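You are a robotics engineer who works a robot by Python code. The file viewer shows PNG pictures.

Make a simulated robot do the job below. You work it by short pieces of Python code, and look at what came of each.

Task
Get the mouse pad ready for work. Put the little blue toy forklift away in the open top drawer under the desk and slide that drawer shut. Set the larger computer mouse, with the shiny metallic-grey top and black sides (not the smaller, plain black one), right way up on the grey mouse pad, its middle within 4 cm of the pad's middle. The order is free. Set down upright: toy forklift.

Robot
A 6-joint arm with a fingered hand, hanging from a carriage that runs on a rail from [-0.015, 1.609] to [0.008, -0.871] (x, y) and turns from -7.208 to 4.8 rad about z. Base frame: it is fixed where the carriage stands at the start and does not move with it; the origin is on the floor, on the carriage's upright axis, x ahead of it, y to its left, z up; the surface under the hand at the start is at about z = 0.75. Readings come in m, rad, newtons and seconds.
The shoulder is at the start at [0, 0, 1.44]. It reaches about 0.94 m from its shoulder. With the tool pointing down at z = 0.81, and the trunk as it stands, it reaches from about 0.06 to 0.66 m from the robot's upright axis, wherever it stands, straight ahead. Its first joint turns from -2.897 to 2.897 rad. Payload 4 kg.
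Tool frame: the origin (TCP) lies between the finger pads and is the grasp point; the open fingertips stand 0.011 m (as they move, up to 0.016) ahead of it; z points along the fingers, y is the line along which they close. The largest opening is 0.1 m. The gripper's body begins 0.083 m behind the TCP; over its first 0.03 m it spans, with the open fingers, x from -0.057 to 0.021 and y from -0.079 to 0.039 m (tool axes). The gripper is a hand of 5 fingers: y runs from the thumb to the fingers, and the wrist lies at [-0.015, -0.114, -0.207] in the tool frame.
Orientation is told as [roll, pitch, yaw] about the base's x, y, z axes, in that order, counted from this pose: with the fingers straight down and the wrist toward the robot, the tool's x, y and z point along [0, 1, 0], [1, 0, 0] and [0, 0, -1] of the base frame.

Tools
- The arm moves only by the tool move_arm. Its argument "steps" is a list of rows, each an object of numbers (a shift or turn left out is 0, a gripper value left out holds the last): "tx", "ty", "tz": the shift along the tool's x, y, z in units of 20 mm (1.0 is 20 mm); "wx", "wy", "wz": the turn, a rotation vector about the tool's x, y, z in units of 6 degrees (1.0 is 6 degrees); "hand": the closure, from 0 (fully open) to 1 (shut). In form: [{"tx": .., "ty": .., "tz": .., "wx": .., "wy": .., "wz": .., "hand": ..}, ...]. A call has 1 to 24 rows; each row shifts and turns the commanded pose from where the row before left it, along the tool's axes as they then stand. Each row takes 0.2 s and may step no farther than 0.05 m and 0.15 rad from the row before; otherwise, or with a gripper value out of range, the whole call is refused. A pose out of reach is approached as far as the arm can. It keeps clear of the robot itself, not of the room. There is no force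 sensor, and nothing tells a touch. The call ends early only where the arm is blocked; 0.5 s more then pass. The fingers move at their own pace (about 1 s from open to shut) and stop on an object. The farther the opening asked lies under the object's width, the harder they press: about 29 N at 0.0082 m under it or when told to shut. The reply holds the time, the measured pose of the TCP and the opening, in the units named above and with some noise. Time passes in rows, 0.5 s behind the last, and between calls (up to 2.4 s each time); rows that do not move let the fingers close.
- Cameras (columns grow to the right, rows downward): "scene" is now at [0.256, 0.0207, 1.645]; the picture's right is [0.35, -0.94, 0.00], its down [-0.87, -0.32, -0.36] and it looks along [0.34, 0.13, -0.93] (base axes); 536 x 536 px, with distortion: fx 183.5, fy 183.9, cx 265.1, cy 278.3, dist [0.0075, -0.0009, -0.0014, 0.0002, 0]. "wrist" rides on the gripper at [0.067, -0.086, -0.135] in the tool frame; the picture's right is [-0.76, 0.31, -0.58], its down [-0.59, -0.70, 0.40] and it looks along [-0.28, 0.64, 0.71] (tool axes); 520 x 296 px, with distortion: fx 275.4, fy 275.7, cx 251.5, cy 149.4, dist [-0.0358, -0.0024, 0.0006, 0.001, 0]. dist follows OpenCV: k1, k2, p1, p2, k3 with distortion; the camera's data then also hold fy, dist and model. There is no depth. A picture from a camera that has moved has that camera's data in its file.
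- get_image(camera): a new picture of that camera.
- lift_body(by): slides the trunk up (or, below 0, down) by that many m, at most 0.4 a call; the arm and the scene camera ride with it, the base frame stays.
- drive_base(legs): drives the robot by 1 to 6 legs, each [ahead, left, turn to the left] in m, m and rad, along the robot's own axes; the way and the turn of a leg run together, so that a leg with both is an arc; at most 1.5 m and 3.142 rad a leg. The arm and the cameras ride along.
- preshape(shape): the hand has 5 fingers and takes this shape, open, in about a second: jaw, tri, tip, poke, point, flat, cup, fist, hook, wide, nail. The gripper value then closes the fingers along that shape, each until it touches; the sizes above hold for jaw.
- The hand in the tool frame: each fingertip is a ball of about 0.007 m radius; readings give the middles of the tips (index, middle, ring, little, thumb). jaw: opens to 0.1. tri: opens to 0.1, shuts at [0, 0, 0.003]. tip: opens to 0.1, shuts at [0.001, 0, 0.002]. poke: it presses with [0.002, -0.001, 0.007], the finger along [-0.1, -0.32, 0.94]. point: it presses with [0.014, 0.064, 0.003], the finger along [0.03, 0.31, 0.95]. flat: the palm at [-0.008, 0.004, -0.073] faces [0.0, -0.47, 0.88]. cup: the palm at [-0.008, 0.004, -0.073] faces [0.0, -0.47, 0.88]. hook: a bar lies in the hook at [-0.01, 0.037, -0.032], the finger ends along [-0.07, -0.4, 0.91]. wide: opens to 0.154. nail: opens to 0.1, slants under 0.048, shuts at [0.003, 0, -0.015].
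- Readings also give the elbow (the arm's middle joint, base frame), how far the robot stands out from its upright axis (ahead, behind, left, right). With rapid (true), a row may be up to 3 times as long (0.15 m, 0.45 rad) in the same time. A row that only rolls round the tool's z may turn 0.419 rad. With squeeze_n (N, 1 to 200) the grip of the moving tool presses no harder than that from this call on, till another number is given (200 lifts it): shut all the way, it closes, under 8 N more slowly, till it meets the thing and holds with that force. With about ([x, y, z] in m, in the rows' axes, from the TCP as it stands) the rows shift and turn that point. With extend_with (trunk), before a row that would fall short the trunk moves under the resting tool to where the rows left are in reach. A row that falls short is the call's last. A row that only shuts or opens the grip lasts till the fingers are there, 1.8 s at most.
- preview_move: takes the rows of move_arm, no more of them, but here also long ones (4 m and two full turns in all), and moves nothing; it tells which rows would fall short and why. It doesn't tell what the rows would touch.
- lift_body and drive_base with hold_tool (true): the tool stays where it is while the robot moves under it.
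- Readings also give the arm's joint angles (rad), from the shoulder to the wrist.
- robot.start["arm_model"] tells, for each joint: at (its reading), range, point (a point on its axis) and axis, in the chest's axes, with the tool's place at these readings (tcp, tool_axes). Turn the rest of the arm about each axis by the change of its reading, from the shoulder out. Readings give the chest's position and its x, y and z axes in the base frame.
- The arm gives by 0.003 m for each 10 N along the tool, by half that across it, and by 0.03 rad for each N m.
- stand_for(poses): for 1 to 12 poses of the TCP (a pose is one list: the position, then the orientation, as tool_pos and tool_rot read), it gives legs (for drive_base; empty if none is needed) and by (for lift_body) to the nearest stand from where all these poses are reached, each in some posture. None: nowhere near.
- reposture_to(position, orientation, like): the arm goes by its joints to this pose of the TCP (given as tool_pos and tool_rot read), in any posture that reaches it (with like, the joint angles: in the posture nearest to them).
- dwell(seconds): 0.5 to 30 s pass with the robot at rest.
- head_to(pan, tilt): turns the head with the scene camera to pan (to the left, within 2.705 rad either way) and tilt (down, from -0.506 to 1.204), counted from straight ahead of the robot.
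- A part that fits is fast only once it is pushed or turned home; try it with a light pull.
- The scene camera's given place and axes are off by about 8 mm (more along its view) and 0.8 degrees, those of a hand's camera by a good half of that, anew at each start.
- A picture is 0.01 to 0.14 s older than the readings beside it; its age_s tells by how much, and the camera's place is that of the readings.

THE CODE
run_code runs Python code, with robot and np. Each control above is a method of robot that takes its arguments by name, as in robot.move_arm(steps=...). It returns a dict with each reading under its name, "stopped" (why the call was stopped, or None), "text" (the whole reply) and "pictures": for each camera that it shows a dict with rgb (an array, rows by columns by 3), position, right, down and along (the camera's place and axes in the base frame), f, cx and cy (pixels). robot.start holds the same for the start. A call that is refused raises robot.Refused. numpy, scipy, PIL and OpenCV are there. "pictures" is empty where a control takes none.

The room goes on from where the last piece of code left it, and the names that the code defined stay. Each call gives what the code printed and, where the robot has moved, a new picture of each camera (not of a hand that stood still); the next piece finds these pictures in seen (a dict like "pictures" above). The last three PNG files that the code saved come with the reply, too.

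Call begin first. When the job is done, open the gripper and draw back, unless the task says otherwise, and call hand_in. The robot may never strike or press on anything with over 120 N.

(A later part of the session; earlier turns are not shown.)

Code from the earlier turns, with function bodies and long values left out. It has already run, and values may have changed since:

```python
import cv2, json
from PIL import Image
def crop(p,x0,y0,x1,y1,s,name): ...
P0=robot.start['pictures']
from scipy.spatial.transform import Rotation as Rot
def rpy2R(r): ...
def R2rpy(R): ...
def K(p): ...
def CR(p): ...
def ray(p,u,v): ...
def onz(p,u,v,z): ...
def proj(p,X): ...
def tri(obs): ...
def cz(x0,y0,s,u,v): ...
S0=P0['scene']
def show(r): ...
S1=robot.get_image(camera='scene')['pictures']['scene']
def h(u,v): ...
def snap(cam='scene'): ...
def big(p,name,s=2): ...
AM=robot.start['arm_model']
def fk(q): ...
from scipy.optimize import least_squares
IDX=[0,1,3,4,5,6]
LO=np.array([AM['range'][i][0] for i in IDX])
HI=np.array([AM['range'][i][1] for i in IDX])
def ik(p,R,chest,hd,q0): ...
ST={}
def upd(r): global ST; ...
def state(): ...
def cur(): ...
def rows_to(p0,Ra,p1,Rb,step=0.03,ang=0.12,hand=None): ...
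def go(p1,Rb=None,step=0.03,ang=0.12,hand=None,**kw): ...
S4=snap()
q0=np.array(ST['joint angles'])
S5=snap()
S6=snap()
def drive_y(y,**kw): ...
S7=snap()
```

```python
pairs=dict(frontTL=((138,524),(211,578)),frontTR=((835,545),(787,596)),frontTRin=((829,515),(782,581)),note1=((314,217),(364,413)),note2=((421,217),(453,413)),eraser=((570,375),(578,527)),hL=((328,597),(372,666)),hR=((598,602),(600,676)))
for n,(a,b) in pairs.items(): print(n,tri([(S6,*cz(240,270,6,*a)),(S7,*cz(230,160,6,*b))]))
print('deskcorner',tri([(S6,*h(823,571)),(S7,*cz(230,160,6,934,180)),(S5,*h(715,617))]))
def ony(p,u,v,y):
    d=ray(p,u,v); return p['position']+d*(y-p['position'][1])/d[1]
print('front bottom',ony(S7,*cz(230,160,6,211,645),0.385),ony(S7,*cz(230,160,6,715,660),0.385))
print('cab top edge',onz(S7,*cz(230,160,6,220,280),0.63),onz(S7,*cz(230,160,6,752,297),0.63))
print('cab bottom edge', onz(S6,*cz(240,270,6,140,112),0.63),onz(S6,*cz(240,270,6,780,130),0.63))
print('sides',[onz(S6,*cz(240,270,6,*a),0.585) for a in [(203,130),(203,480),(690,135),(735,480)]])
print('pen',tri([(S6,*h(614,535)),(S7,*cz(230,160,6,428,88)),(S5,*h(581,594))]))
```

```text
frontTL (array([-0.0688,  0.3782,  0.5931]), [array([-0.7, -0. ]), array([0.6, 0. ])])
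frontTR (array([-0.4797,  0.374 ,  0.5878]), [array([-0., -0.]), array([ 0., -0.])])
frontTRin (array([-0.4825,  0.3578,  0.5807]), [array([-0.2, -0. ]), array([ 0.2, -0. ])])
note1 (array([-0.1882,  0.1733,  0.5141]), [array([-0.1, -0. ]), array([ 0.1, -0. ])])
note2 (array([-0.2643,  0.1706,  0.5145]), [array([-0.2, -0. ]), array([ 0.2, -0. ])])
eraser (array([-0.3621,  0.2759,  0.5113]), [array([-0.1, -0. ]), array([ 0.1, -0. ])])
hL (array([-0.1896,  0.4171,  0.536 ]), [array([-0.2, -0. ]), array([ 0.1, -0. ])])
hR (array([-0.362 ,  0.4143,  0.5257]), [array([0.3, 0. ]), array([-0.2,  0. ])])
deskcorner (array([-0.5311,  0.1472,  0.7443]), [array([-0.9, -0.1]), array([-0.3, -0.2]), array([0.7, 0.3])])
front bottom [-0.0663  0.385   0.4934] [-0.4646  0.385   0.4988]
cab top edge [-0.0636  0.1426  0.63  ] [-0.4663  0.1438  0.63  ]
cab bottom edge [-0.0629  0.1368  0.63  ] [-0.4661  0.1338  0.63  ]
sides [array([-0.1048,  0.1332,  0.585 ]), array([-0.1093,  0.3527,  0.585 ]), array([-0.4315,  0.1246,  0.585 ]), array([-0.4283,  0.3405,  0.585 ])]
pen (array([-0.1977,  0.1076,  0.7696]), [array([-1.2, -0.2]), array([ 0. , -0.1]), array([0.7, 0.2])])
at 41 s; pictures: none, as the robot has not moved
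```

```python
upd(robot.lift_body(by=0.4));show(ST)
upd(robot.drive_base(legs=[[0,0,1.96]],hold_tool=True));show(ST)
upd(robot.head_to(pan=0,tilt=1.2))
print('lamp',tri([(S0,*cz(230,230,5,948,770)),(S5,*h(366,337)),(S4,*h(487,329))]))
print('lamp2',tri([(S0,*cz(230,230,5,620,795)),(S1,*h(1004,891))]))
BOX=dict(printer=([0.05,-0.31,0.75],[0.30,0.0,0.96]),lamp=([0.22,-0.55,0.75],[0.33,-0.27,1.0]),desk=([-0.53,-0.5,0.71],[0.8,0.17,0.75]),wall=([-1,-2,0],[-0.54,2,3]),mug=([-0.5,0,0.75],[-0.35,0.12,0.86]))
def bd(p,b): return np.linalg.norm(np.maximum(0,np.maximum(np.array(b[0])-p,p-np.array(b[1]))))
def clear(pts,p,R):
    segs=[(pts[1],pts[3],0.06),(pts[3],pts[4],0.05),(pts[4],pts[5],0.05),(pts[5],p+R@[-0.015,-0.02,-0.1],0.05),(p+R@[0.067,-0.086,-0.135],p+R@[0.067,-0.086,-0.135],0.025)]
    return {n:round(min(bd(a+(b-a)*t,B)-r for a,b,r in segs for t in np.linspace(0,1,12)),3) for n,B in BOX.items()}
def chk(p,R,chest,hd=0,q0=None):
    q,e,pts=ik(p,R,np.array(chest),hd,ST['joint angles'] if q0 is None else q0)
    print(np.array(p),'q',q.round(2),'e',round(e,3),{k:float(v) for k,v in clear(pts,np.array(p),R).items()});return q
W0=P0['wrist'];Rs=rpy2R(robot.start['tool_rot']);camT=Rs.T@(W0['position']-robot.start['tool_pos'])
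def lookpose(X,R,uv,d):
    return np.array(X)-R@(camT+d*(Rs.T@ray(W0,*uv)))
FK=np.array([0.572,-0.268,0.77])
for yaw in(-1.2,-0.6,0,0.5):
    R=rpy2R([0,0,yaw]);p=lookpose(FK,R,(170,150),0.25);print(yaw);chk(p,R,[0,-0.15,1.49])
```

```text
{'stopped': None, 'time': 46.2, 'tool_pos': [0.4424, 1.1405, 1.0193], 'tool_rot': [-0.003, 0.0, 0.037], 'gripper_width': 0.1001, 'joint angles': [-2.52, 0.166, 0.0, 1.904, 1.332, -1.251, -0.888], 'elbow': [0.0745, 1.0512, 1.1314], 'robot x, y, heading': [-0.0085, 0.9989, -1.961], 'chest position': [-0.0102, 1.0003, 1.4903]}
{'stopped': None, 'time': 62.5, 'tool_pos': [0.4369, 1.1587, 1.0201], 'tool_rot': [-0.002, 0.002, 0.071], 'gripper_width': 0.1001, 'joint angles': [-0.562, 0.175, 0.0, 1.902, 1.361, -1.251, -0.916], 'elbow': [0.0745, 1.0587, 1.1283], 'robot x, y, heading': [-0.0091, 0.9987, 0.036], 'chest position': [-0.0103, 1.0001, 1.4901]}
lamp (array([ 0.3477, -0.4443,  1.009 ]), [array([-1.4, -7.1]), array([-0.1,  0.1]), array([ 4. , -0.7])])
lamp2 (array([ 0.2473, -0.3047,  0.9245]), [array([ 0.1, -0.5]), array([0.1, 0.7])])
-1.2
[ 0.5067 -0.2435  0.8475] q [-0.17  0.4   0.    0.92  1.08 -0.84  0.37] e 0.0 {'printer': 0.087, 'lamp': 0.109, 'desk': 0.147, 'wall': 0.48, 'mug': 0.558}
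-0.6
[ 0.5043 -0.2847  0.8475] q [ 0.13  0.15  0.    1.3   0.41 -0.82  0.08] e 0.0 {'printer': 0.059, 'lamp': 0.041, 'desk': 0.147, 'wall': 0.48, 'mug': 0.483}
0
[ 0.5255 -0.32    0.8475] q [ 0.49  0.28  0.    1.13 -0.41 -0.78 -0.11] e 0.0 {'printer': 0.063, 'lamp': 0.016, 'desk': 0.147, 'wall': 0.48, 'mug': 0.532}
0.5
[ 0.5561 -0.3359  0.8475] q [ 0.6   0.72  0.    0.36 -0.71 -0.61 -0.54] e 0.0 {'printer': 0.125, 'lamp': 0.053, 'desk': 0.147, 'wall': 0.48, 'mug': 0.659}
at 64 s; pictures: scene, wrist
```

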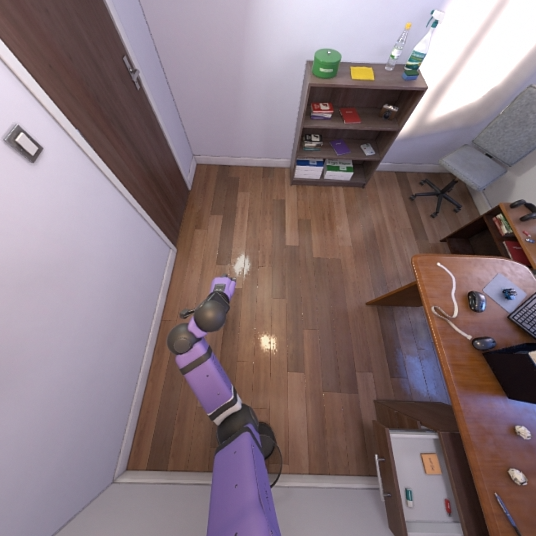

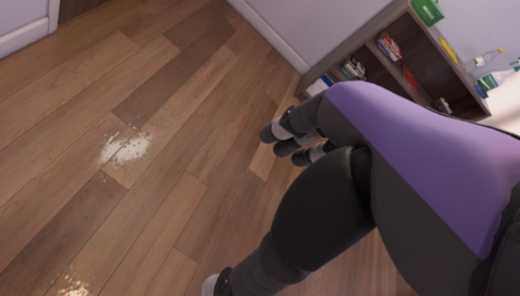

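```python
BOX['lamp']=([0.22,-0.55,0.75],[0.34,-0.27,0.97])
upd(robot.drive_base(legs=[[-0.025,-1.12,-0.036]]));show(ST)
R=rpy2R([0,0,-1.0]);p=lookpose(FK,R,(170,150),0.25)
go([p[0],p[1],0.97],R)
go(p,R)
W1=snap('wrist');big(W1,'a.png',2)
S8=snap();crop(S8,230,170,400,340,6,'b.png')
```

```text
{'stopped': None, 'time': 69.5, 'tool_pos': [0.4529, 0.0241, 1.0192], 'tool_rot': [-0.002, 0.001, 0.04], 'gripper_width': 0.1001, 'joint angles': [-0.562, 0.175, 0.0, 1.902, 1.361, -1.253, -0.916], 'elbow': [0.0863, -0.0664, 1.1316], 'robot x, y, heading': [0.0007, -0.1214, 0.006], 'chest position': [-0.0001, -0.121, 1.4899]}
at [ 0.502  -0.2577  0.9702] err [-0.0012 -0.0007  0.0002] rot err [ 0.002   0.0025 -0.001 ] w 0.1001 q [-0.059, 0.337, 0.0, 1.47, 1.395, -1.005, -0.396] elbow [0.1566, -0.1103, 1.154]
at [ 0.5024 -0.2573  0.8484] err [-0.0008 -0.0003  0.0009] rot err [-0.0006 -0.0028  0.    ] w 0.1001 q [-0.019, 0.271, 0.0, 1.134, 0.866, -0.826, 0.209] elbow [0.1382, -0.1182, 1.1426]
at 74 s; pictures: scene, wrist, a.png, b.png
```

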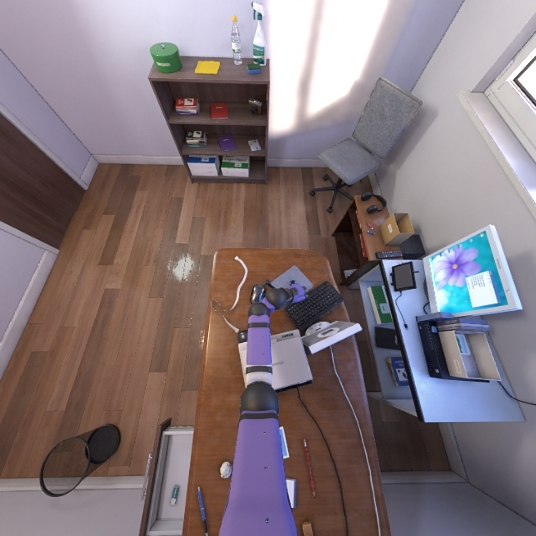

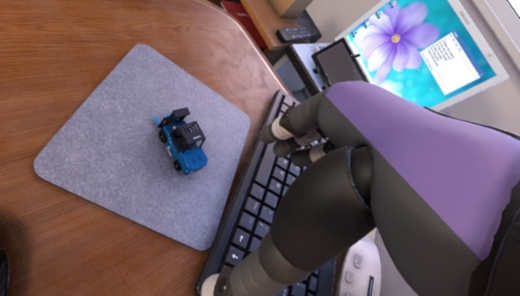

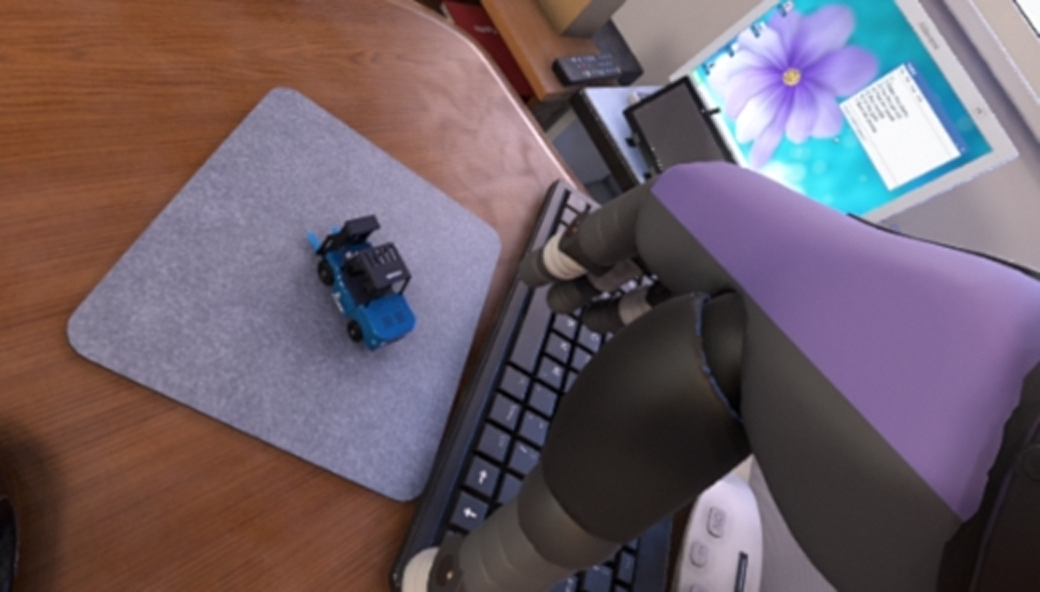

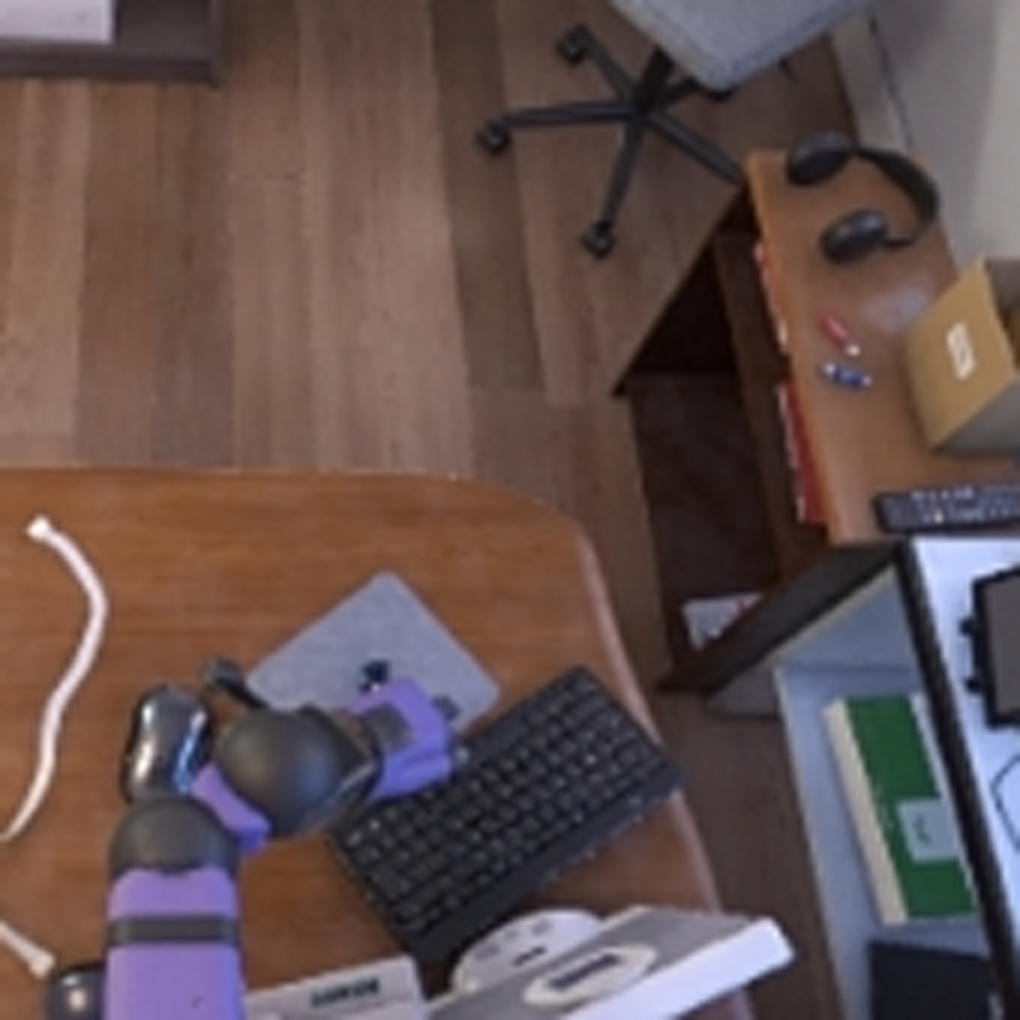

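```python
R=rpy2R([0,0,-1.55]);p=lookpose(FK,R,(220,90),0.24);p[2]=max(p[2],0.85);chk(p,R,ST['chest position'])
go(p,R);W2=snap('wrist')
p=lookpose(FK,R,(120,220),0.22);p[2]=max(p[2],0.85);chk(p,R,ST['chest position'])
go(p,R);W3=snap('wrist')
def around(p,X,hw,s,name=None):
    u,v=proj(p,X)[0];H,W=p['rgb'].shape[:2]
    x0=int(np.clip(u-hw,0,W-2*hw));y0=int(np.clip(v-hw,0,H-2*hw))
    im=cv2.resize(p['rgb'][y0:y0+2*hw,x0:x0+2*hw],None,fx=s,fy=s,interpolation=cv2.INTER_CUBIC)
    im=(255*(im/255.)**0.7).astype(np.uint8)
    if name: Image.fromarray(im).save(name)
    print(name,x0,y0,s);return x0,y0,s
c1=around(W1,FK,50,8,'a.png');c2=around(W2,FK,50,8,'b.png');c3=around(W3,FK,50,8,'c.png')
```

```text
[ 0.5199 -0.1774  0.85  ] q [-0.25  0.75  0.    0.25  1.07 -0.84  0.91] e 0.0 {'printer': 0.141, 'lamp': 0.149, 'desk': 0.15, 'wall': 0.48, 'mug': 0.647}
at [ 0.5199 -0.1777  0.85  ] err [-0.     -0.0003  0.    ] rot err [-0.007   0.0009 -0.003 ] w 0.1001 q [-0.244, 0.74, 0.0, 0.271, 1.093, -0.845, 0.894] elbow [0.2696, -0.0511, 1.2384]
[ 0.5197 -0.2941  0.85  ] q [-0.02  0.67  0.    0.43  1.03 -0.79  0.7 ] e 0.0 {'printer': 0.14, 'lamp': 0.114, 'desk': 0.15, 'wall': 0.48, 'mug': 0.64}
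at [ 0.5211 -0.2949  0.8494] err [ 0.0014 -0.0008 -0.0006] rot err [0.0059 0.0061 0.002 ] w 0.1001 q [-0.002, 0.677, 0.0, 0.419, 1.012, -0.792, 0.703] elbow [0.2635, -0.1173, 1.2252]
a.png 119 101 8
b.png 143 72 8
c.png 73 170 8
at 77 s; pictures: scene, wrist, a.png, b.png, c.png
```

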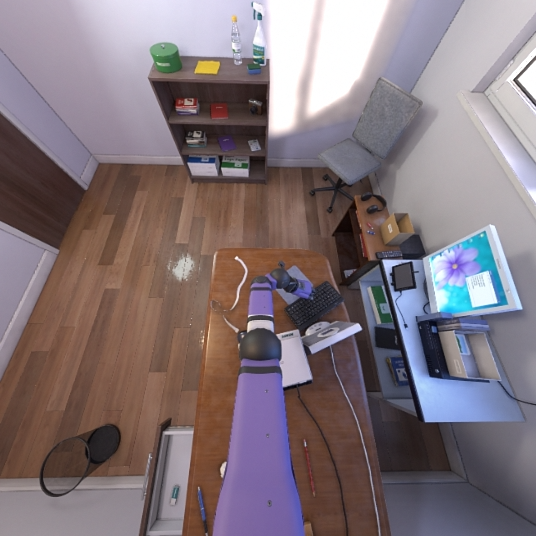

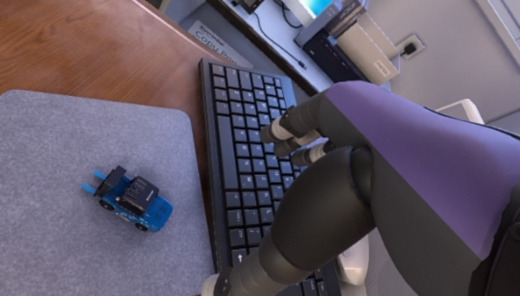

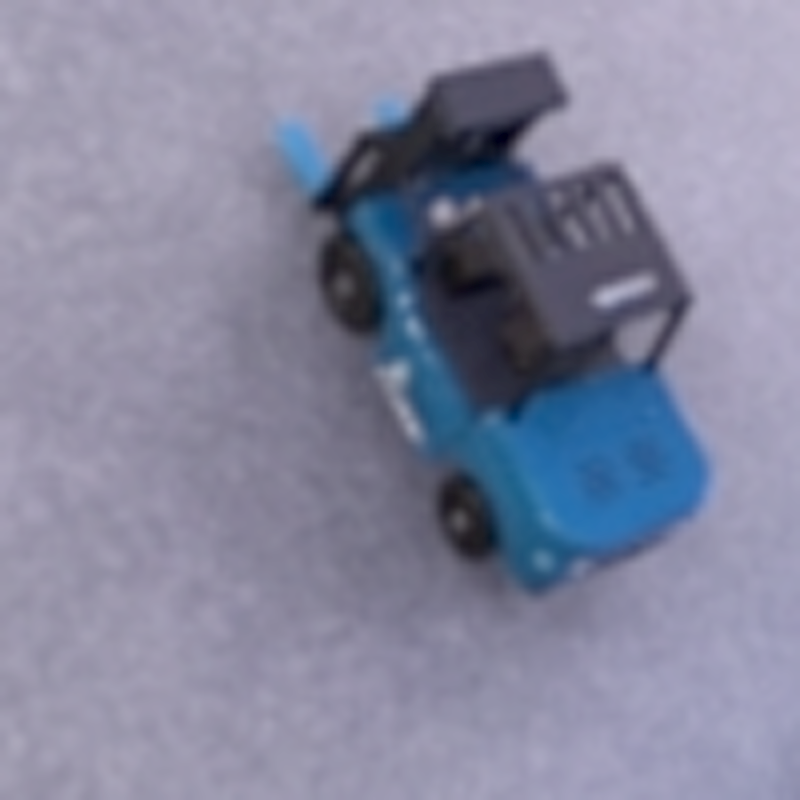

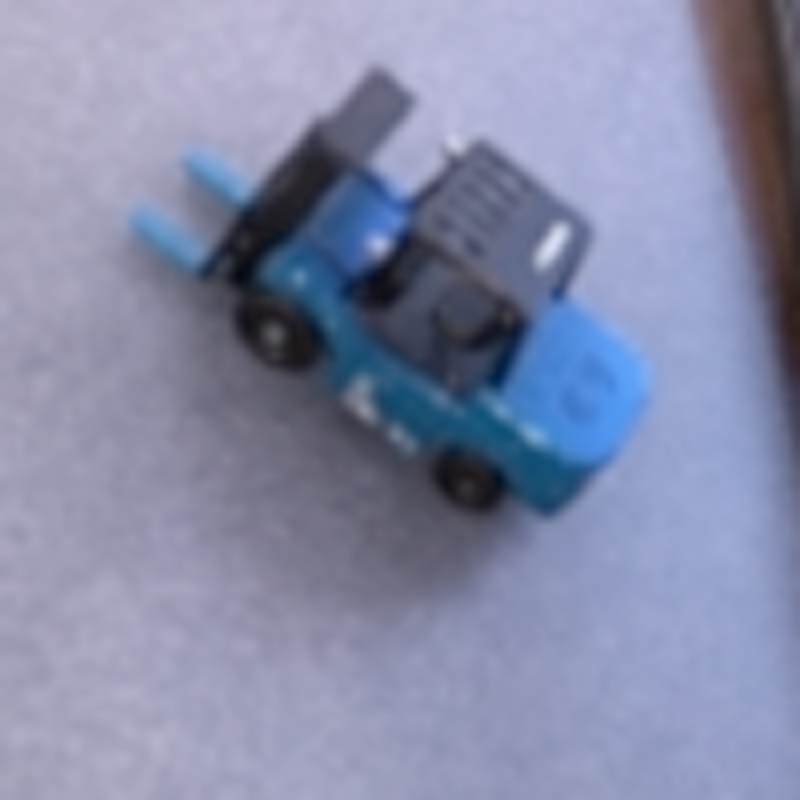

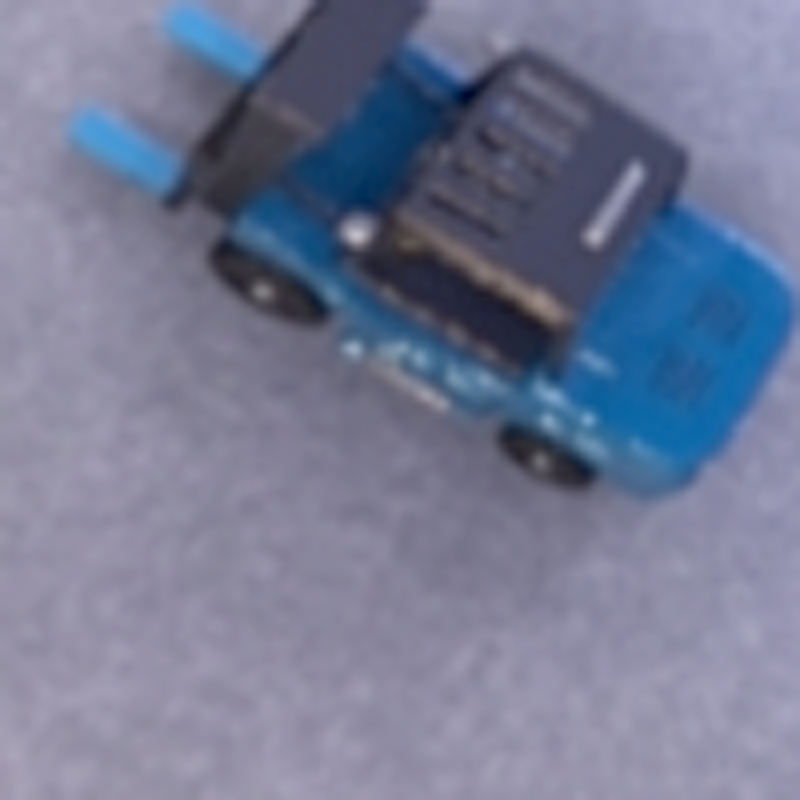

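```python
F=dict(hubF=((343,285),(275,335),(265,290)),hubR=((458,520),(467,483),(540,461)),forkL=((287,125),(137,217),(78,128)),forkR=((385,102),(188,158),(172,17)),
 roofRR=((690,298),(594,235),(688,165)),roofRL=((556,345),(533,315),(575,318)),roofFR=((615,163),(483,142),(522,48)),roofFL=((487,203),(413,228),(392,212)),logo=((623,291),(552,245),(615,205)),
 ventL=((597,476),(580,405),(683,378)),ventR=((650,461),(603,372),(719,315)),mastFL=((432,80),(318,122),(256,97)))
for n,a in F.items(): print(n,tri([(W,*cz(*c,*uv)) for W,c,uv in zip((W1,W2,W3),(c1,c2,c3),a)]))
big(W2,'a.png');big(W3,'b.png')
```

```text
hubF (array([ 0.5895, -0.2726,  0.7601]), [array([-0.3,  1. ]), array([ 0.8, -0.5]), array([-1.5, -0.4])])
hubR (array([ 0.5593, -0.273 ,  0.7594]), [array([-0.1,  0.7]), array([ 0.6, -0.3]), array([-1.1, -0.2])])
forkL (array([ 0.6117, -0.2769,  0.7566]), [array([-0.5,  1.2]), array([ 0.9, -0.6]), array([-1.4, -0.6])])
forkR (array([ 0.6123, -0.2907,  0.7558]), [array([-0.6,  1.2]), array([ 0.9, -0.7]), array([-1.3, -0.6])])
roofRR (array([ 0.5671, -0.2929,  0.7899]), [array([-0.6,  1.2]), array([ 1. , -0.8]), array([-1.2, -0.5])])
roofRL (array([ 0.5674, -0.2763,  0.7885]), [array([-0.2,  0.7]), array([ 0.7, -0.3]), array([-1.1, -0.4])])
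roofFR (array([ 0.5848, -0.2933,  0.7893]), [array([-0.2,  1. ]), array([ 0.6, -0.7]), array([-1.2, -0.2])])
roofFL (array([ 0.5848, -0.276 ,  0.788 ]), [array([-1.2,  1. ]), array([ 0.9, -0.7]), array([-0.4, -0.7])])
logo (array([ 0.5704, -0.2859,  0.7901]), [array([-0.2,  0.7]), array([ 0.8, -0.2]), array([-1.3, -0.4])])
ventL (array([ 0.5549, -0.2812,  0.7761]), [array([-0.2,  1. ]), array([ 0.8, -0.5]), array([-1.4, -0.3])])
ventR (array([ 0.5548, -0.2887,  0.7754]), [array([-0.4,  0.8]), array([ 0.6, -0.4]), array([-0.8, -0.3])])
mastFL (array([ 0.5998, -0.277 ,  0.7895]), [array([-0.3,  0.2]), array([1.1, 0.6]), array([-1.5, -1.1])])
at 77 s; pictures: a.png, b.png
```

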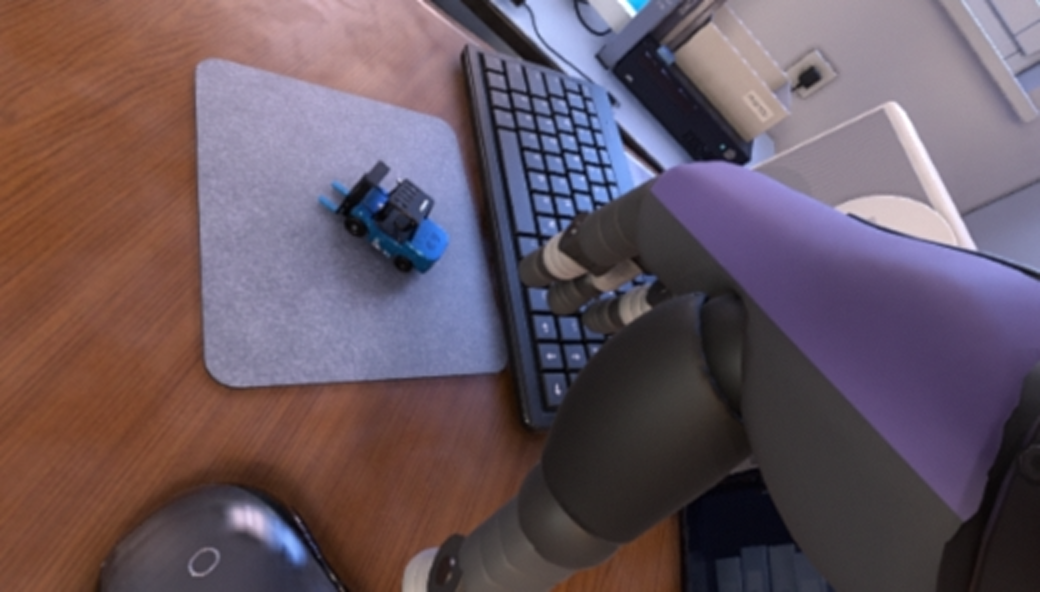

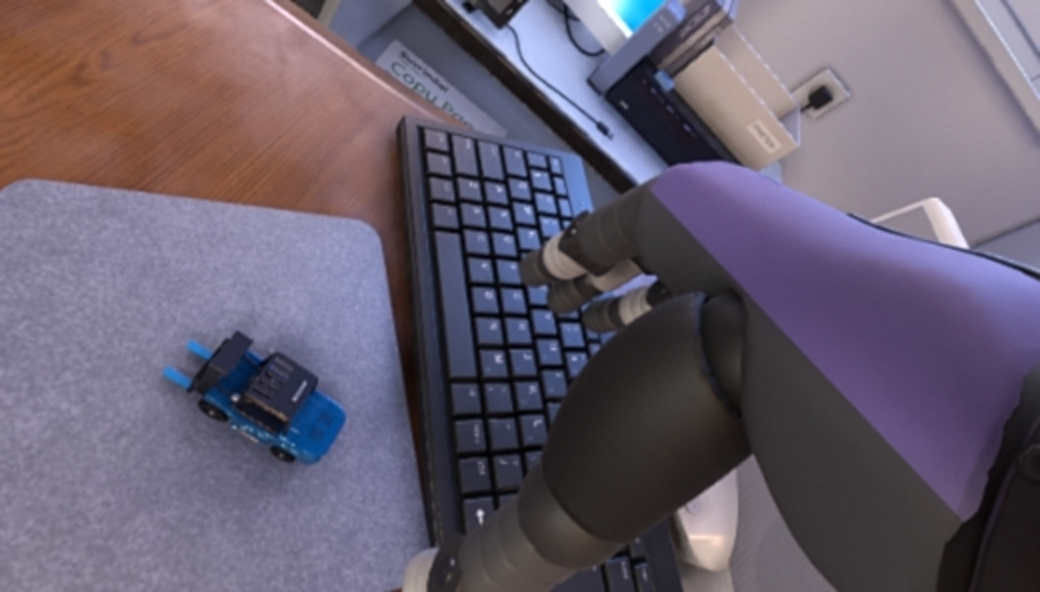

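```python
print('kb',tri([(W2,*h(467,46)),(W3,*h(404,116)),(W1,*h(556,183))]))
print('kb2',onz(W2,*h(530,428),0.76))
print('pad',[onz(W2,*h(*a),0.7535) for a in [(192,52),(455,120),(508,372),(205,387)]])
R=rpy2R([0,0,-np.pi/2])
go([0.573,-0.2845,0.85],R,extend_with='trunk') if False else None
print(robot.stand_for(poses=[[0.573,-0.2845,0.77,0,0,-1.57],[0.573,-0.2845,0.85,0,0,-1.57]])['text'])
for by in(-0.05,-0.12,-0.2,-0.3,-0.4):
  for cz_ in (1.44,1.40,1.36):
    print(by,cz_,end=' ');chk([0.573,-0.2845,0.77],R,[0,by,cz_])
r=upd(robot.preshape(shape='tri'));print(r['fingertips'],r['gripper_width'])
def hand(v,n=1,**kw):
    r=upd(robot.move_arm(steps=[dict(hand=v)]+[dict()]*(n-1) if n>1 else [dict(hand=v)],**kw));print('w',r['gripper_width'],r['fingertips'],r['stopped']);return r
def tips():
    p,R=cur();return p+np.array(ST['fingertips'])@R.T
def over(p,X,name,s=2,rad=None):
    im=cv2.resize(p['rgb'],None,fx=s,fy=s,interpolation=cv2.INTER_CUBIC);im=(255*(im/255.)**0.7).astype(np.uint8)
    for x,(u,v) in zip(np.atleast_2d(X),proj(p,X)):
        c=(int(round((u+.5)*s-.5)),int(round((v+.5)*s-.5)))
        if abs(c[0])>5000 or abs(c[1])>5000: continue
        cv2.circle(im,c,2,(255,0,0),-1)
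        if rad: cv2.circle(im,c,int(rad*p['f']*s/((x-p['position'])@p['along'])),(0,255,0),1)
    Image.fromarray(im).save(name)
r=hand(0.5);over(snap('wrist'),tips(),'a.png',2,0.007)
r=hand(0.77);over(snap('wrist'),tips(),'b.png',2,0.007)
```

```text
kb (array([ 0.61  , -0.4698,  0.7596]), [array([0.1, 0.3]), array([-0.7,  0.1]), array([ 0.6, -0.2])])
kb2 [ 0.457  -0.2374  0.76  ]
pad [array([ 0.7047, -0.3011,  0.7535]), array([ 0.584 , -0.4019,  0.7535]), array([ 0.478 , -0.2626,  0.7535]), array([ 0.5957, -0.1683,  0.7535])]
legs: [[-0.0004, 0.2278, 0.0]]
by: -0.3
-0.05 1.44 [ 0.573  -0.2845  0.77  ] q [ 0.15  0.79  0.    0.16  0.69 -0.58  0.89] e 0.038 {'printer': 0.118, 'lamp': 0.142, 'desk': 0.07, 'wall': 0.48, 'mug': 0.614}
-0.05 1.4 [ 0.573  -0.2845  0.77  ] q [ 0.13  0.86  0.    0.13  0.78 -0.64  0.83] e 0.022 {'printer': 0.12, 'lamp': 0.159, 'desk': 0.07, 'wall': 0.48, 'mug': 0.585}
-0.05 1.36 [ 0.573  -0.2845  0.77  ] q [ 0.11  0.93  0.    0.1   0.87 -0.69  0.77] e 0.008 {'printer': 0.12, 'lamp': 0.167, 'desk': 0.07, 'wall': 0.48, 'mug': 0.552}
-0.12 1.44 [ 0.573  -0.2845  0.77  ] q [ 0.02  0.8   0.    0.14  0.75 -0.64  0.98] e 0.033 {'printer': 0.119, 'lamp': 0.145, 'desk': 0.07, 'wall': 0.48, 'mug': 0.623}
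-0.12 1.4 [ 0.573  -0.2845  0.77  ] q [-0.    0.86  0.    0.11  0.84 -0.69  0.91] e 0.018 {'printer': 0.121, 'lamp': 0.153, 'desk': 0.07, 'wall': 0.48, 'mug': 0.594}
-0.12 1.36 [ 0.573  -0.2845  0.77  ] q [-0.02  0.93  0.    0.07  0.94 -0.74  0.84] e 0.005 {'printer': 0.121, 'lamp': 0.16, 'desk': 0.07, 'wall': 0.48, 'mug': 0.562}
-0.2 1.44 [ 0.573  -0.2845  0.77  ] q [-0.13  0.8   0.    0.12  0.8  -0.7   1.08] e 0.034 {'printer': 0.117, 'lamp': 0.133, 'desk': 0.07, 'wall': 0.48, 'mug': 0.638}
-0.2 1.4 [ 0.573  -0.2845  0.77  ] q [-0.15  0.87  0.    0.08  0.9  -0.75  1.01] e 0.019 {'printer': 0.118, 'lamp': 0.14, 'desk': 0.07, 'wall': 0.48, 'mug': 0.613}
-0.2 1.36 [ 0.573  -0.2845  0.77  ] q [-0.17  0.94  0.    0.04  0.99 -0.8   0.93] e 0.007 {'printer': 0.119, 'lamp': 0.146, 'desk': 0.07, 'wall': 0.48, 'mug': 0.582}
-0.3 1.44 [ 0.573  -0.2845  0.77  ] q [-0.3   0.82  0.    0.1   0.82 -0.77  1.22] e 0.042 {'printer': 0.111, 'lamp': 0.112, 'desk': 0.07, 'wall': 0.48, 'mug': 0.665}
-0.3 1.4 [ 0.573  -0.2845  0.77  ] q [-0.32  0.89  0.    0.06  0.91 -0.82  1.14] e 0.028 {'printer': 0.112, 'lamp': 0.118, 'desk': 0.07, 'wall': 0.48, 'mug': 0.643}
-0.3 1.36 [ 0.573  -0.2845  0.77  ] q [-0.34  0.95  0.    0.03  1.02 -0.87  1.05] e 0.016 {'printer': 0.111, 'lamp': 0.121, 'desk': 0.07, 'wall': 0.48, 'mug': 0.619}
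-0.4 1.44 [ 0.573  -0.2845  0.77  ] q [-0.45  0.84  0.    0.09  0.79 -0.84  1.36] e 0.058 {'printer': 0.103, 'lamp': 0.089, 'desk': 0.07, 'wall': 0.48, 'mug': 0.693}
-0.4 1.4 [ 0.573  -0.2845  0.77  ] q [-0.47  0.91  0.    0.05  0.88 -0.88  1.29] e 0.044 {'printer': 0.103, 'lamp': 0.093, 'desk': 0.07, 'wall': 0.48, 'mug': 0.677}
-0.4 1.36 [ 0.573  -0.2845  0.77  ] q [-0.49  0.97  0.    0.03  1.   -0.93  1.19] e 0.033 {'printer': 0.101, 'lamp': 0.094, 'desk': 0.07, 'wall': 0.48, 'mug': 0.658}
[[0.0077, 0.0559, 0.0005], [-0.0095, 0.0568, 0.004], [-0.0242, -0.0158, -0.0361], [-0.035, -0.0129, -0.0411], [0.0002, -0.0581, 0.0027]] 0.1
w 0.0498 [[0.0091, 0.0314, 0.0043], [-0.009, 0.0315, 0.0039], [-0.023, -0.0173, -0.0414], [-0.0326, -0.0154, -0.0484], [0.0008, -0.0318, 0.003]] None
w 0.0232 [[0.0086, 0.0174, 0.0039], [-0.009, 0.0176, 0.0024], [-0.023, -0.0173, -0.0414], [-0.0329, -0.016, -0.049], [-0.0004, -0.0186, 0.0018]] None
at 81 s; pictures: scene, wrist, a.png, b.png
```

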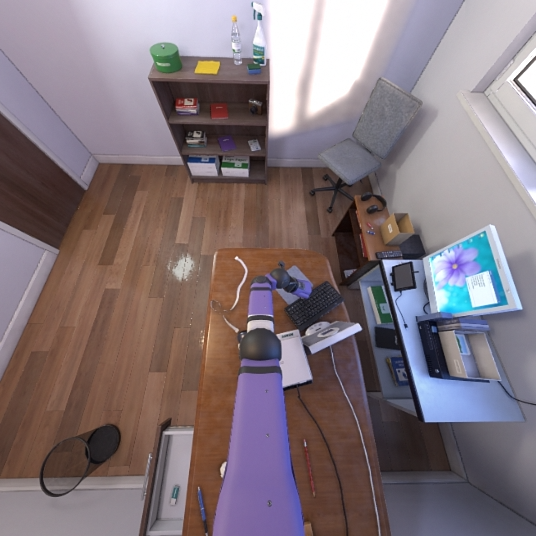

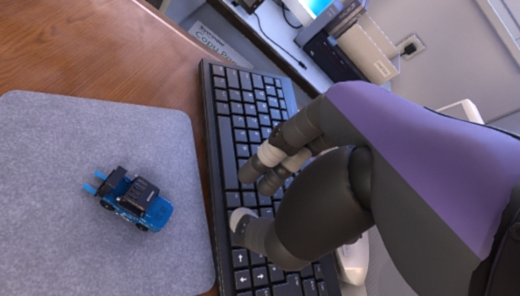

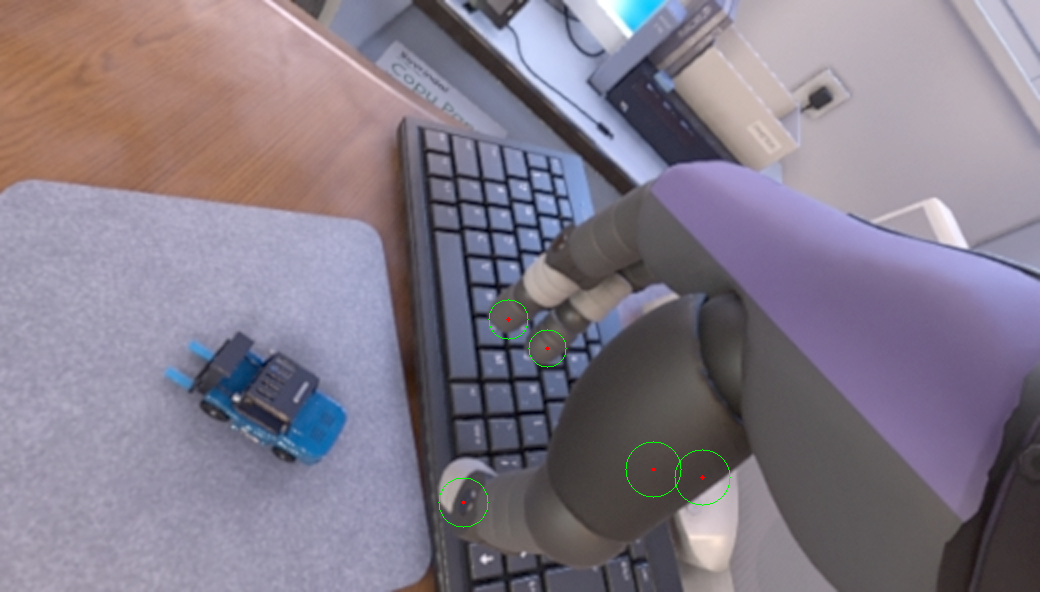

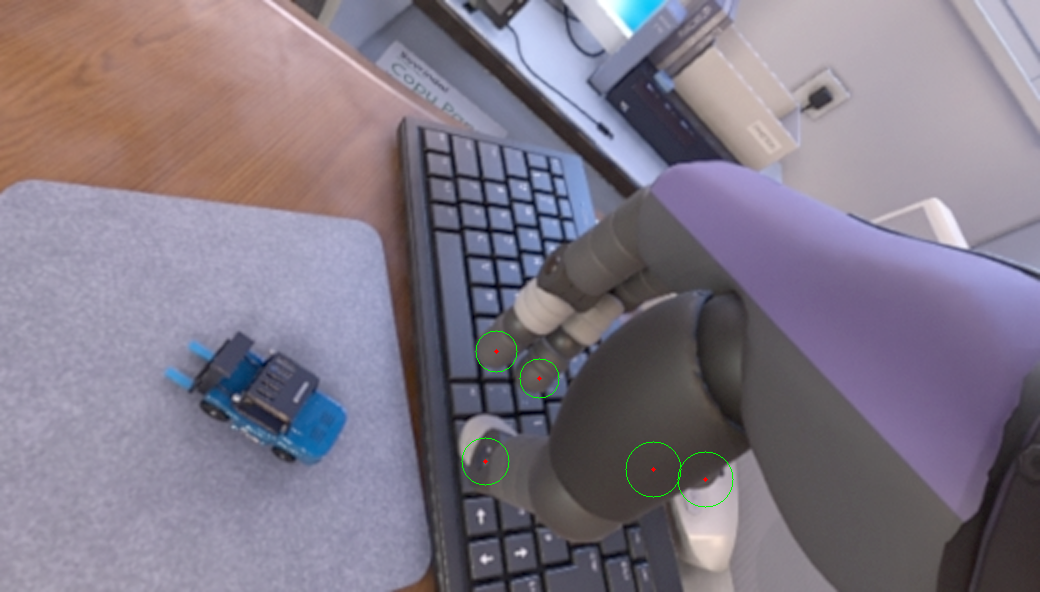

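```python
for cz_ in (1.34,1.32,1.30,1.28):
  for z in (0.77,0.83):
    print(cz_,end=' ');chk([0.572,-0.2845,z],R,[0,-0.12,cz_],q0=[0,0.8,0,0.6,1,-0.8,0.7])
def tiltR(yaw,t): return rpy2R([0,0,yaw])@Rot.from_rotvec([0,t,0]).as_matrix()
print(tiltR(-np.pi/2,0.1)[:,2])
for cz_ in (1.40,1.37,1.34):
  for z in (0.77,0.83):
    print(cz_,end=' ');chk([0.572,-0.2845,z],tiltR(-np.pi/2,0.1),[0,-0.12,cz_],q0=[0,0.8,0,0.6,1,-0.8,0.7])
```

```text
1.34 [ 0.572  -0.2845  0.77  ] q [-0.03  0.9   0.    0.21  1.06 -0.81  0.7 ] e 0.0 {'printer': 0.104, 'lamp': 0.154, 'desk': 0.07, 'wall': 0.48, 'mug': 0.546}
1.34 [ 0.572  -0.2845  0.83  ] q [-0.05  0.84  0.    0.56  1.39 -0.91  0.28] e 0.0 {'printer': 0.099, 'lamp': 0.162, 'desk': 0.13, 'wall': 0.48, 'mug': 0.546}
1.32 [ 0.572  -0.2845  0.77  ] q [-0.04  0.85  0.    0.39  1.19 -0.87  0.53] e 0.0 {'printer': 0.079, 'lamp': 0.144, 'desk': 0.07, 'wall': 0.48, 'mug': 0.53}
1.32 [ 0.572  -0.2845  0.83  ] q [-0.05  0.85  0.    0.6   1.47 -0.92  0.19] e 0.002 {'printer': 0.084, 'lamp': 0.152, 'desk': 0.13, 'wall': 0.48, 'mug': 0.53}
1.3 [ 0.572  -0.2845  0.77  ] q [-0.04  0.84  0.    0.49  1.3  -0.9   0.4 ] e 0.0 {'printer': 0.059, 'lamp': 0.137, 'desk': 0.07, 'wall': 0.48, 'mug': 0.515}
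1.3 [ 0.572  -0.2845  0.83  ] q [-0.05  0.93  0.    0.49  1.47 -0.92  0.2 ] e 0.011 {'printer': 0.089, 'lamp': 0.155, 'desk': 0.13, 'wall': 0.48, 'mug': 0.515}
1.28 [ 0.572  -0.2845  0.77  ] q [-0.05  0.84  0.    0.56  1.39 -0.91  0.28] e 0.0 {'printer': 0.039, 'lamp': 0.127, 'desk': 0.07, 'wall': 0.48, 'mug': 0.5}
1.28 [ 0.572  -0.2845  0.83  ] q [-0.05  1.02  0.    0.36  1.47 -0.92  0.23] e 0.019 {'printer': 0.1, 'lamp': 0.161, 'desk': 0.13, 'wall': 0.48, 'mug': 0.5}
[ 0.0998  0.     -0.995 ]
1.4 [ 0.572  -0.2845  0.77  ] q [-0.01  0.84  0.    0.12  0.84 -0.65  0.98] e 0.006 {'printer': 0.112, 'lamp': 0.15, 'desk': 0.068, 'wall': 0.48, 'mug': 0.594}
1.4 [ 0.572  -0.2845  0.83  ] q [-0.04  0.72  0.    0.58  1.16 -0.85  0.58] e 0.0 {'printer': 0.109, 'lamp': 0.156, 'desk': 0.128, 'wall': 0.48, 'mug': 0.584}
1.37 [ 0.572  -0.2845  0.77  ] q [-0.03  0.77  0.    0.38  1.01 -0.77  0.77] e 0.0 {'printer': 0.083, 'lamp': 0.142, 'desk': 0.068, 'wall': 0.48, 'mug': 0.567}
1.37 [ 0.572  -0.2845  0.83  ] q [-0.05  0.71  0.    0.7   1.29 -0.89  0.42] e 0.0 {'printer': 0.088, 'lamp': 0.154, 'desk': 0.128, 'wall': 0.48, 'mug': 0.562}
1.34 [ 0.572  -0.2845  0.77  ] q [-0.04  0.72  0.    0.58  1.16 -0.85  0.58] e 0.0 {'printer': 0.054, 'lamp': 0.133, 'desk': 0.068, 'wall': 0.48, 'mug': 0.541}
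1.34 [ 0.572  -0.2845  0.83  ] q [-0.05  0.72  0.    0.79  1.42 -0.91  0.26] e 0.0 {'printer': 0.067, 'lamp': 0.141, 'desk': 0.128, 'wall': 0.48, 'mug': 0.542}
at 81 s; pictures: none, as the robot has not moved
```

```python
hand(0.45)
upd(robot.lift_body(by=-0.09,hold_tool=True));show(ST)
go([0.56,-0.2845,0.825],R)
upd(robot.lift_body(by=-0.07,hold_tool=True));show(ST)
go([0.573,-0.2845,0.81],R)
W4=snap('wrist')
FP=np.array([tri([(W,*cz(*c,*uv)) for W,c,uv in zip((W1,W2,W3),(c1,c2,c3),a)])[0] for a in F.values()])
over(W4,FP,'a.png',2)
upd(robot.head_to(pan=-0.6,tilt=1.2));S9=snap();around(S9,FK,70,6,'b.png')
```

```text
w 0.0547 [[0.0084, 0.0348, 0.0039], [-0.0089, 0.034, 0.004], [-0.0239, -0.0175, -0.0404], [-0.0329, -0.016, -0.049], [0.0009, -0.0358, 0.0032]] None
{'stopped': None, 'time': 83.9, 'tool_pos': [0.5219, -0.2947, 0.849], 'tool_rot': [-0.004, 0.006, -1.548], 'gripper_width': 0.0548, 'joint angles': [-0.024, 0.627, 0.0, 0.834, 1.436, -0.925, 0.176], 'elbow': [0.2478, -0.1104, 1.1235], 'robot x, y, heading': [0.0007, -0.1216, 0.006], 'chest position': [0.0017, -0.1208, 1.4016]}
at [ 0.5593 -0.2845  0.8256] err [-0.0007  0.      0.0006] rot err [ 0.     -0.003   0.0028] w 0.0548 q [-0.037, 0.794, 0.0, 0.415, 1.162, -0.853, 0.571] elbow [0.2927, -0.1084, 1.163]
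{'stopped': None, 'time': 86.4, 'tool_pos': [0.5605, -0.2852, 0.8255], 'tool_rot': [0.004, 0.0, -1.568], 'gripper_width': 0.0548, 'joint angles': [-0.047, 0.775, 0.0, 0.656, 1.431, -0.916, 0.236], 'elbow': [0.2851, -0.103, 1.1045], 'robot x, y, heading': [0.0007, -0.1216, 0.006], 'chest position': [0.0015, -0.1208, 1.3453]}
at [ 0.5737 -0.2841  0.8109] err [0.0007 0.0004 0.0009] rot err [-0.003  -0.001  -0.0002] w 0.0548 q [-0.042, 0.838, 0.0, 0.469, 1.283, -0.89, 0.426] elbow [0.3024, -0.1044, 1.123]
b.png 176 202 6
at 89 s; pictures: scene, wrist, a.png, b.png
```

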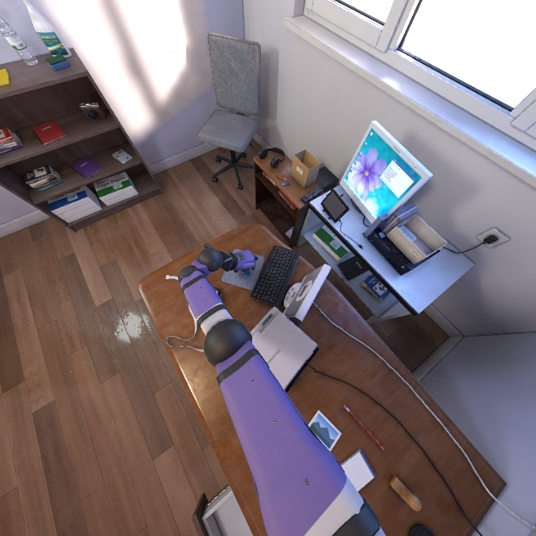

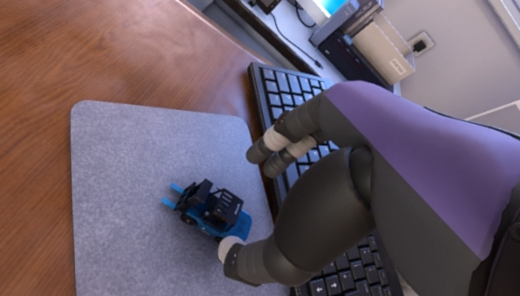

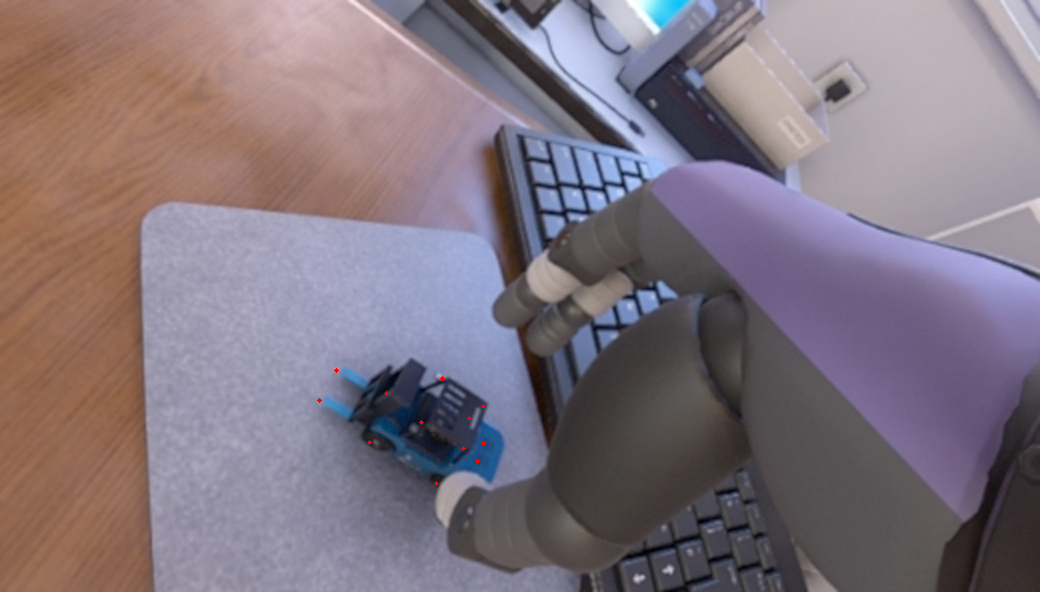

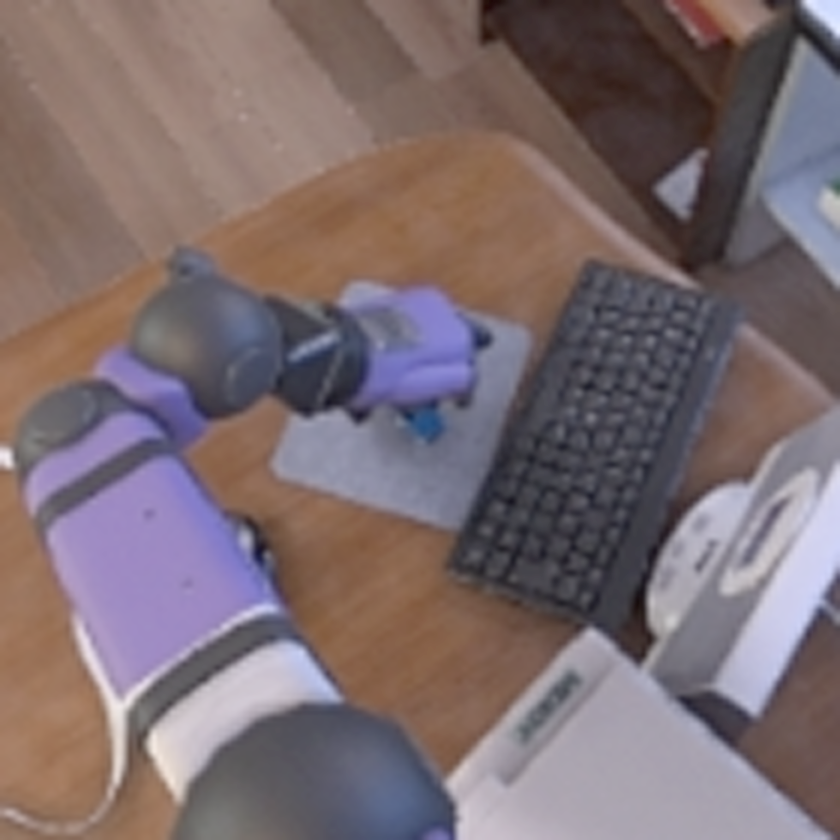

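```python
go([0.572,-0.2845,0.785],R,step=0.01)
go([0.572,-0.2845,0.769],R,step=0.006)
W5=snap('wrist');over(W5,tips(),'a.png',2)
hand(0.66)
hand(1.0,squeeze_n=10)
upd(robot.dwell(seconds=0.5));show(ST);print(tips())
W6=snap('wrist');over(W6,tips(),'b.png',2)
```

```text
at [ 0.5703 -0.2845  0.7839] err [-0.0017  0.     -0.0011] rot err [-0.001  -0.001   0.0018] w 0.0548 q [-0.035, 0.855, 0.0, 0.34, 1.152, -0.85, 0.588] elbow [0.3023, -0.1067, 1.1295]
at [ 0.5722 -0.2851  0.7696] err [ 0.0002 -0.0006  0.0006] rot err [-0.001  -0.001   0.0018] w 0.0548 q [-0.026, 0.915, 0.0, 0.164, 1.035, -0.792, 0.737] elbow [0.3175, -0.1089, 1.1505]
w 0.0346 [[0.0091, 0.0233, 0.0034], [-0.0084, 0.0238, 0.0034], [-0.0226, -0.0167, -0.0405], [-0.0329, -0.016, -0.049], [-0.0001, -0.024, 0.0024]] None
w 0.021 [[0.009, 0.0163, 0.0036], [-0.0067, 0.0174, 0.0035], [-0.0225, -0.0182, -0.047], [-0.0318, -0.0177, -0.0554], [0.0003, -0.018, 0.0017]] None
{'stopped': None, 'time': 94.1, 'tool_pos': [0.5726, -0.2851, 0.7698], 'tool_rot': [0.001, -0.001, -1.569], 'gripper_width': 0.0202, 'joint angles': [-0.026, 0.913, 0.0, 0.168, 1.037, -0.794, 0.735], 'elbow': [0.3171, -0.1106, 1.1471], 'robot x, y, heading': [0.0007, -0.1216, 0.006], 'chest position': [0.0019, -0.1201, 1.3438]}
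[[ 0.5816 -0.3014  0.7662]
 [ 0.5659 -0.3025  0.7663]
 [ 0.5492 -0.2656  0.8232]
 [ 0.5405 -0.2666  0.831 ]
 [ 0.5729 -0.267   0.7678]]
at 94 s; pictures: scene, wrist, a.png, b.png
```

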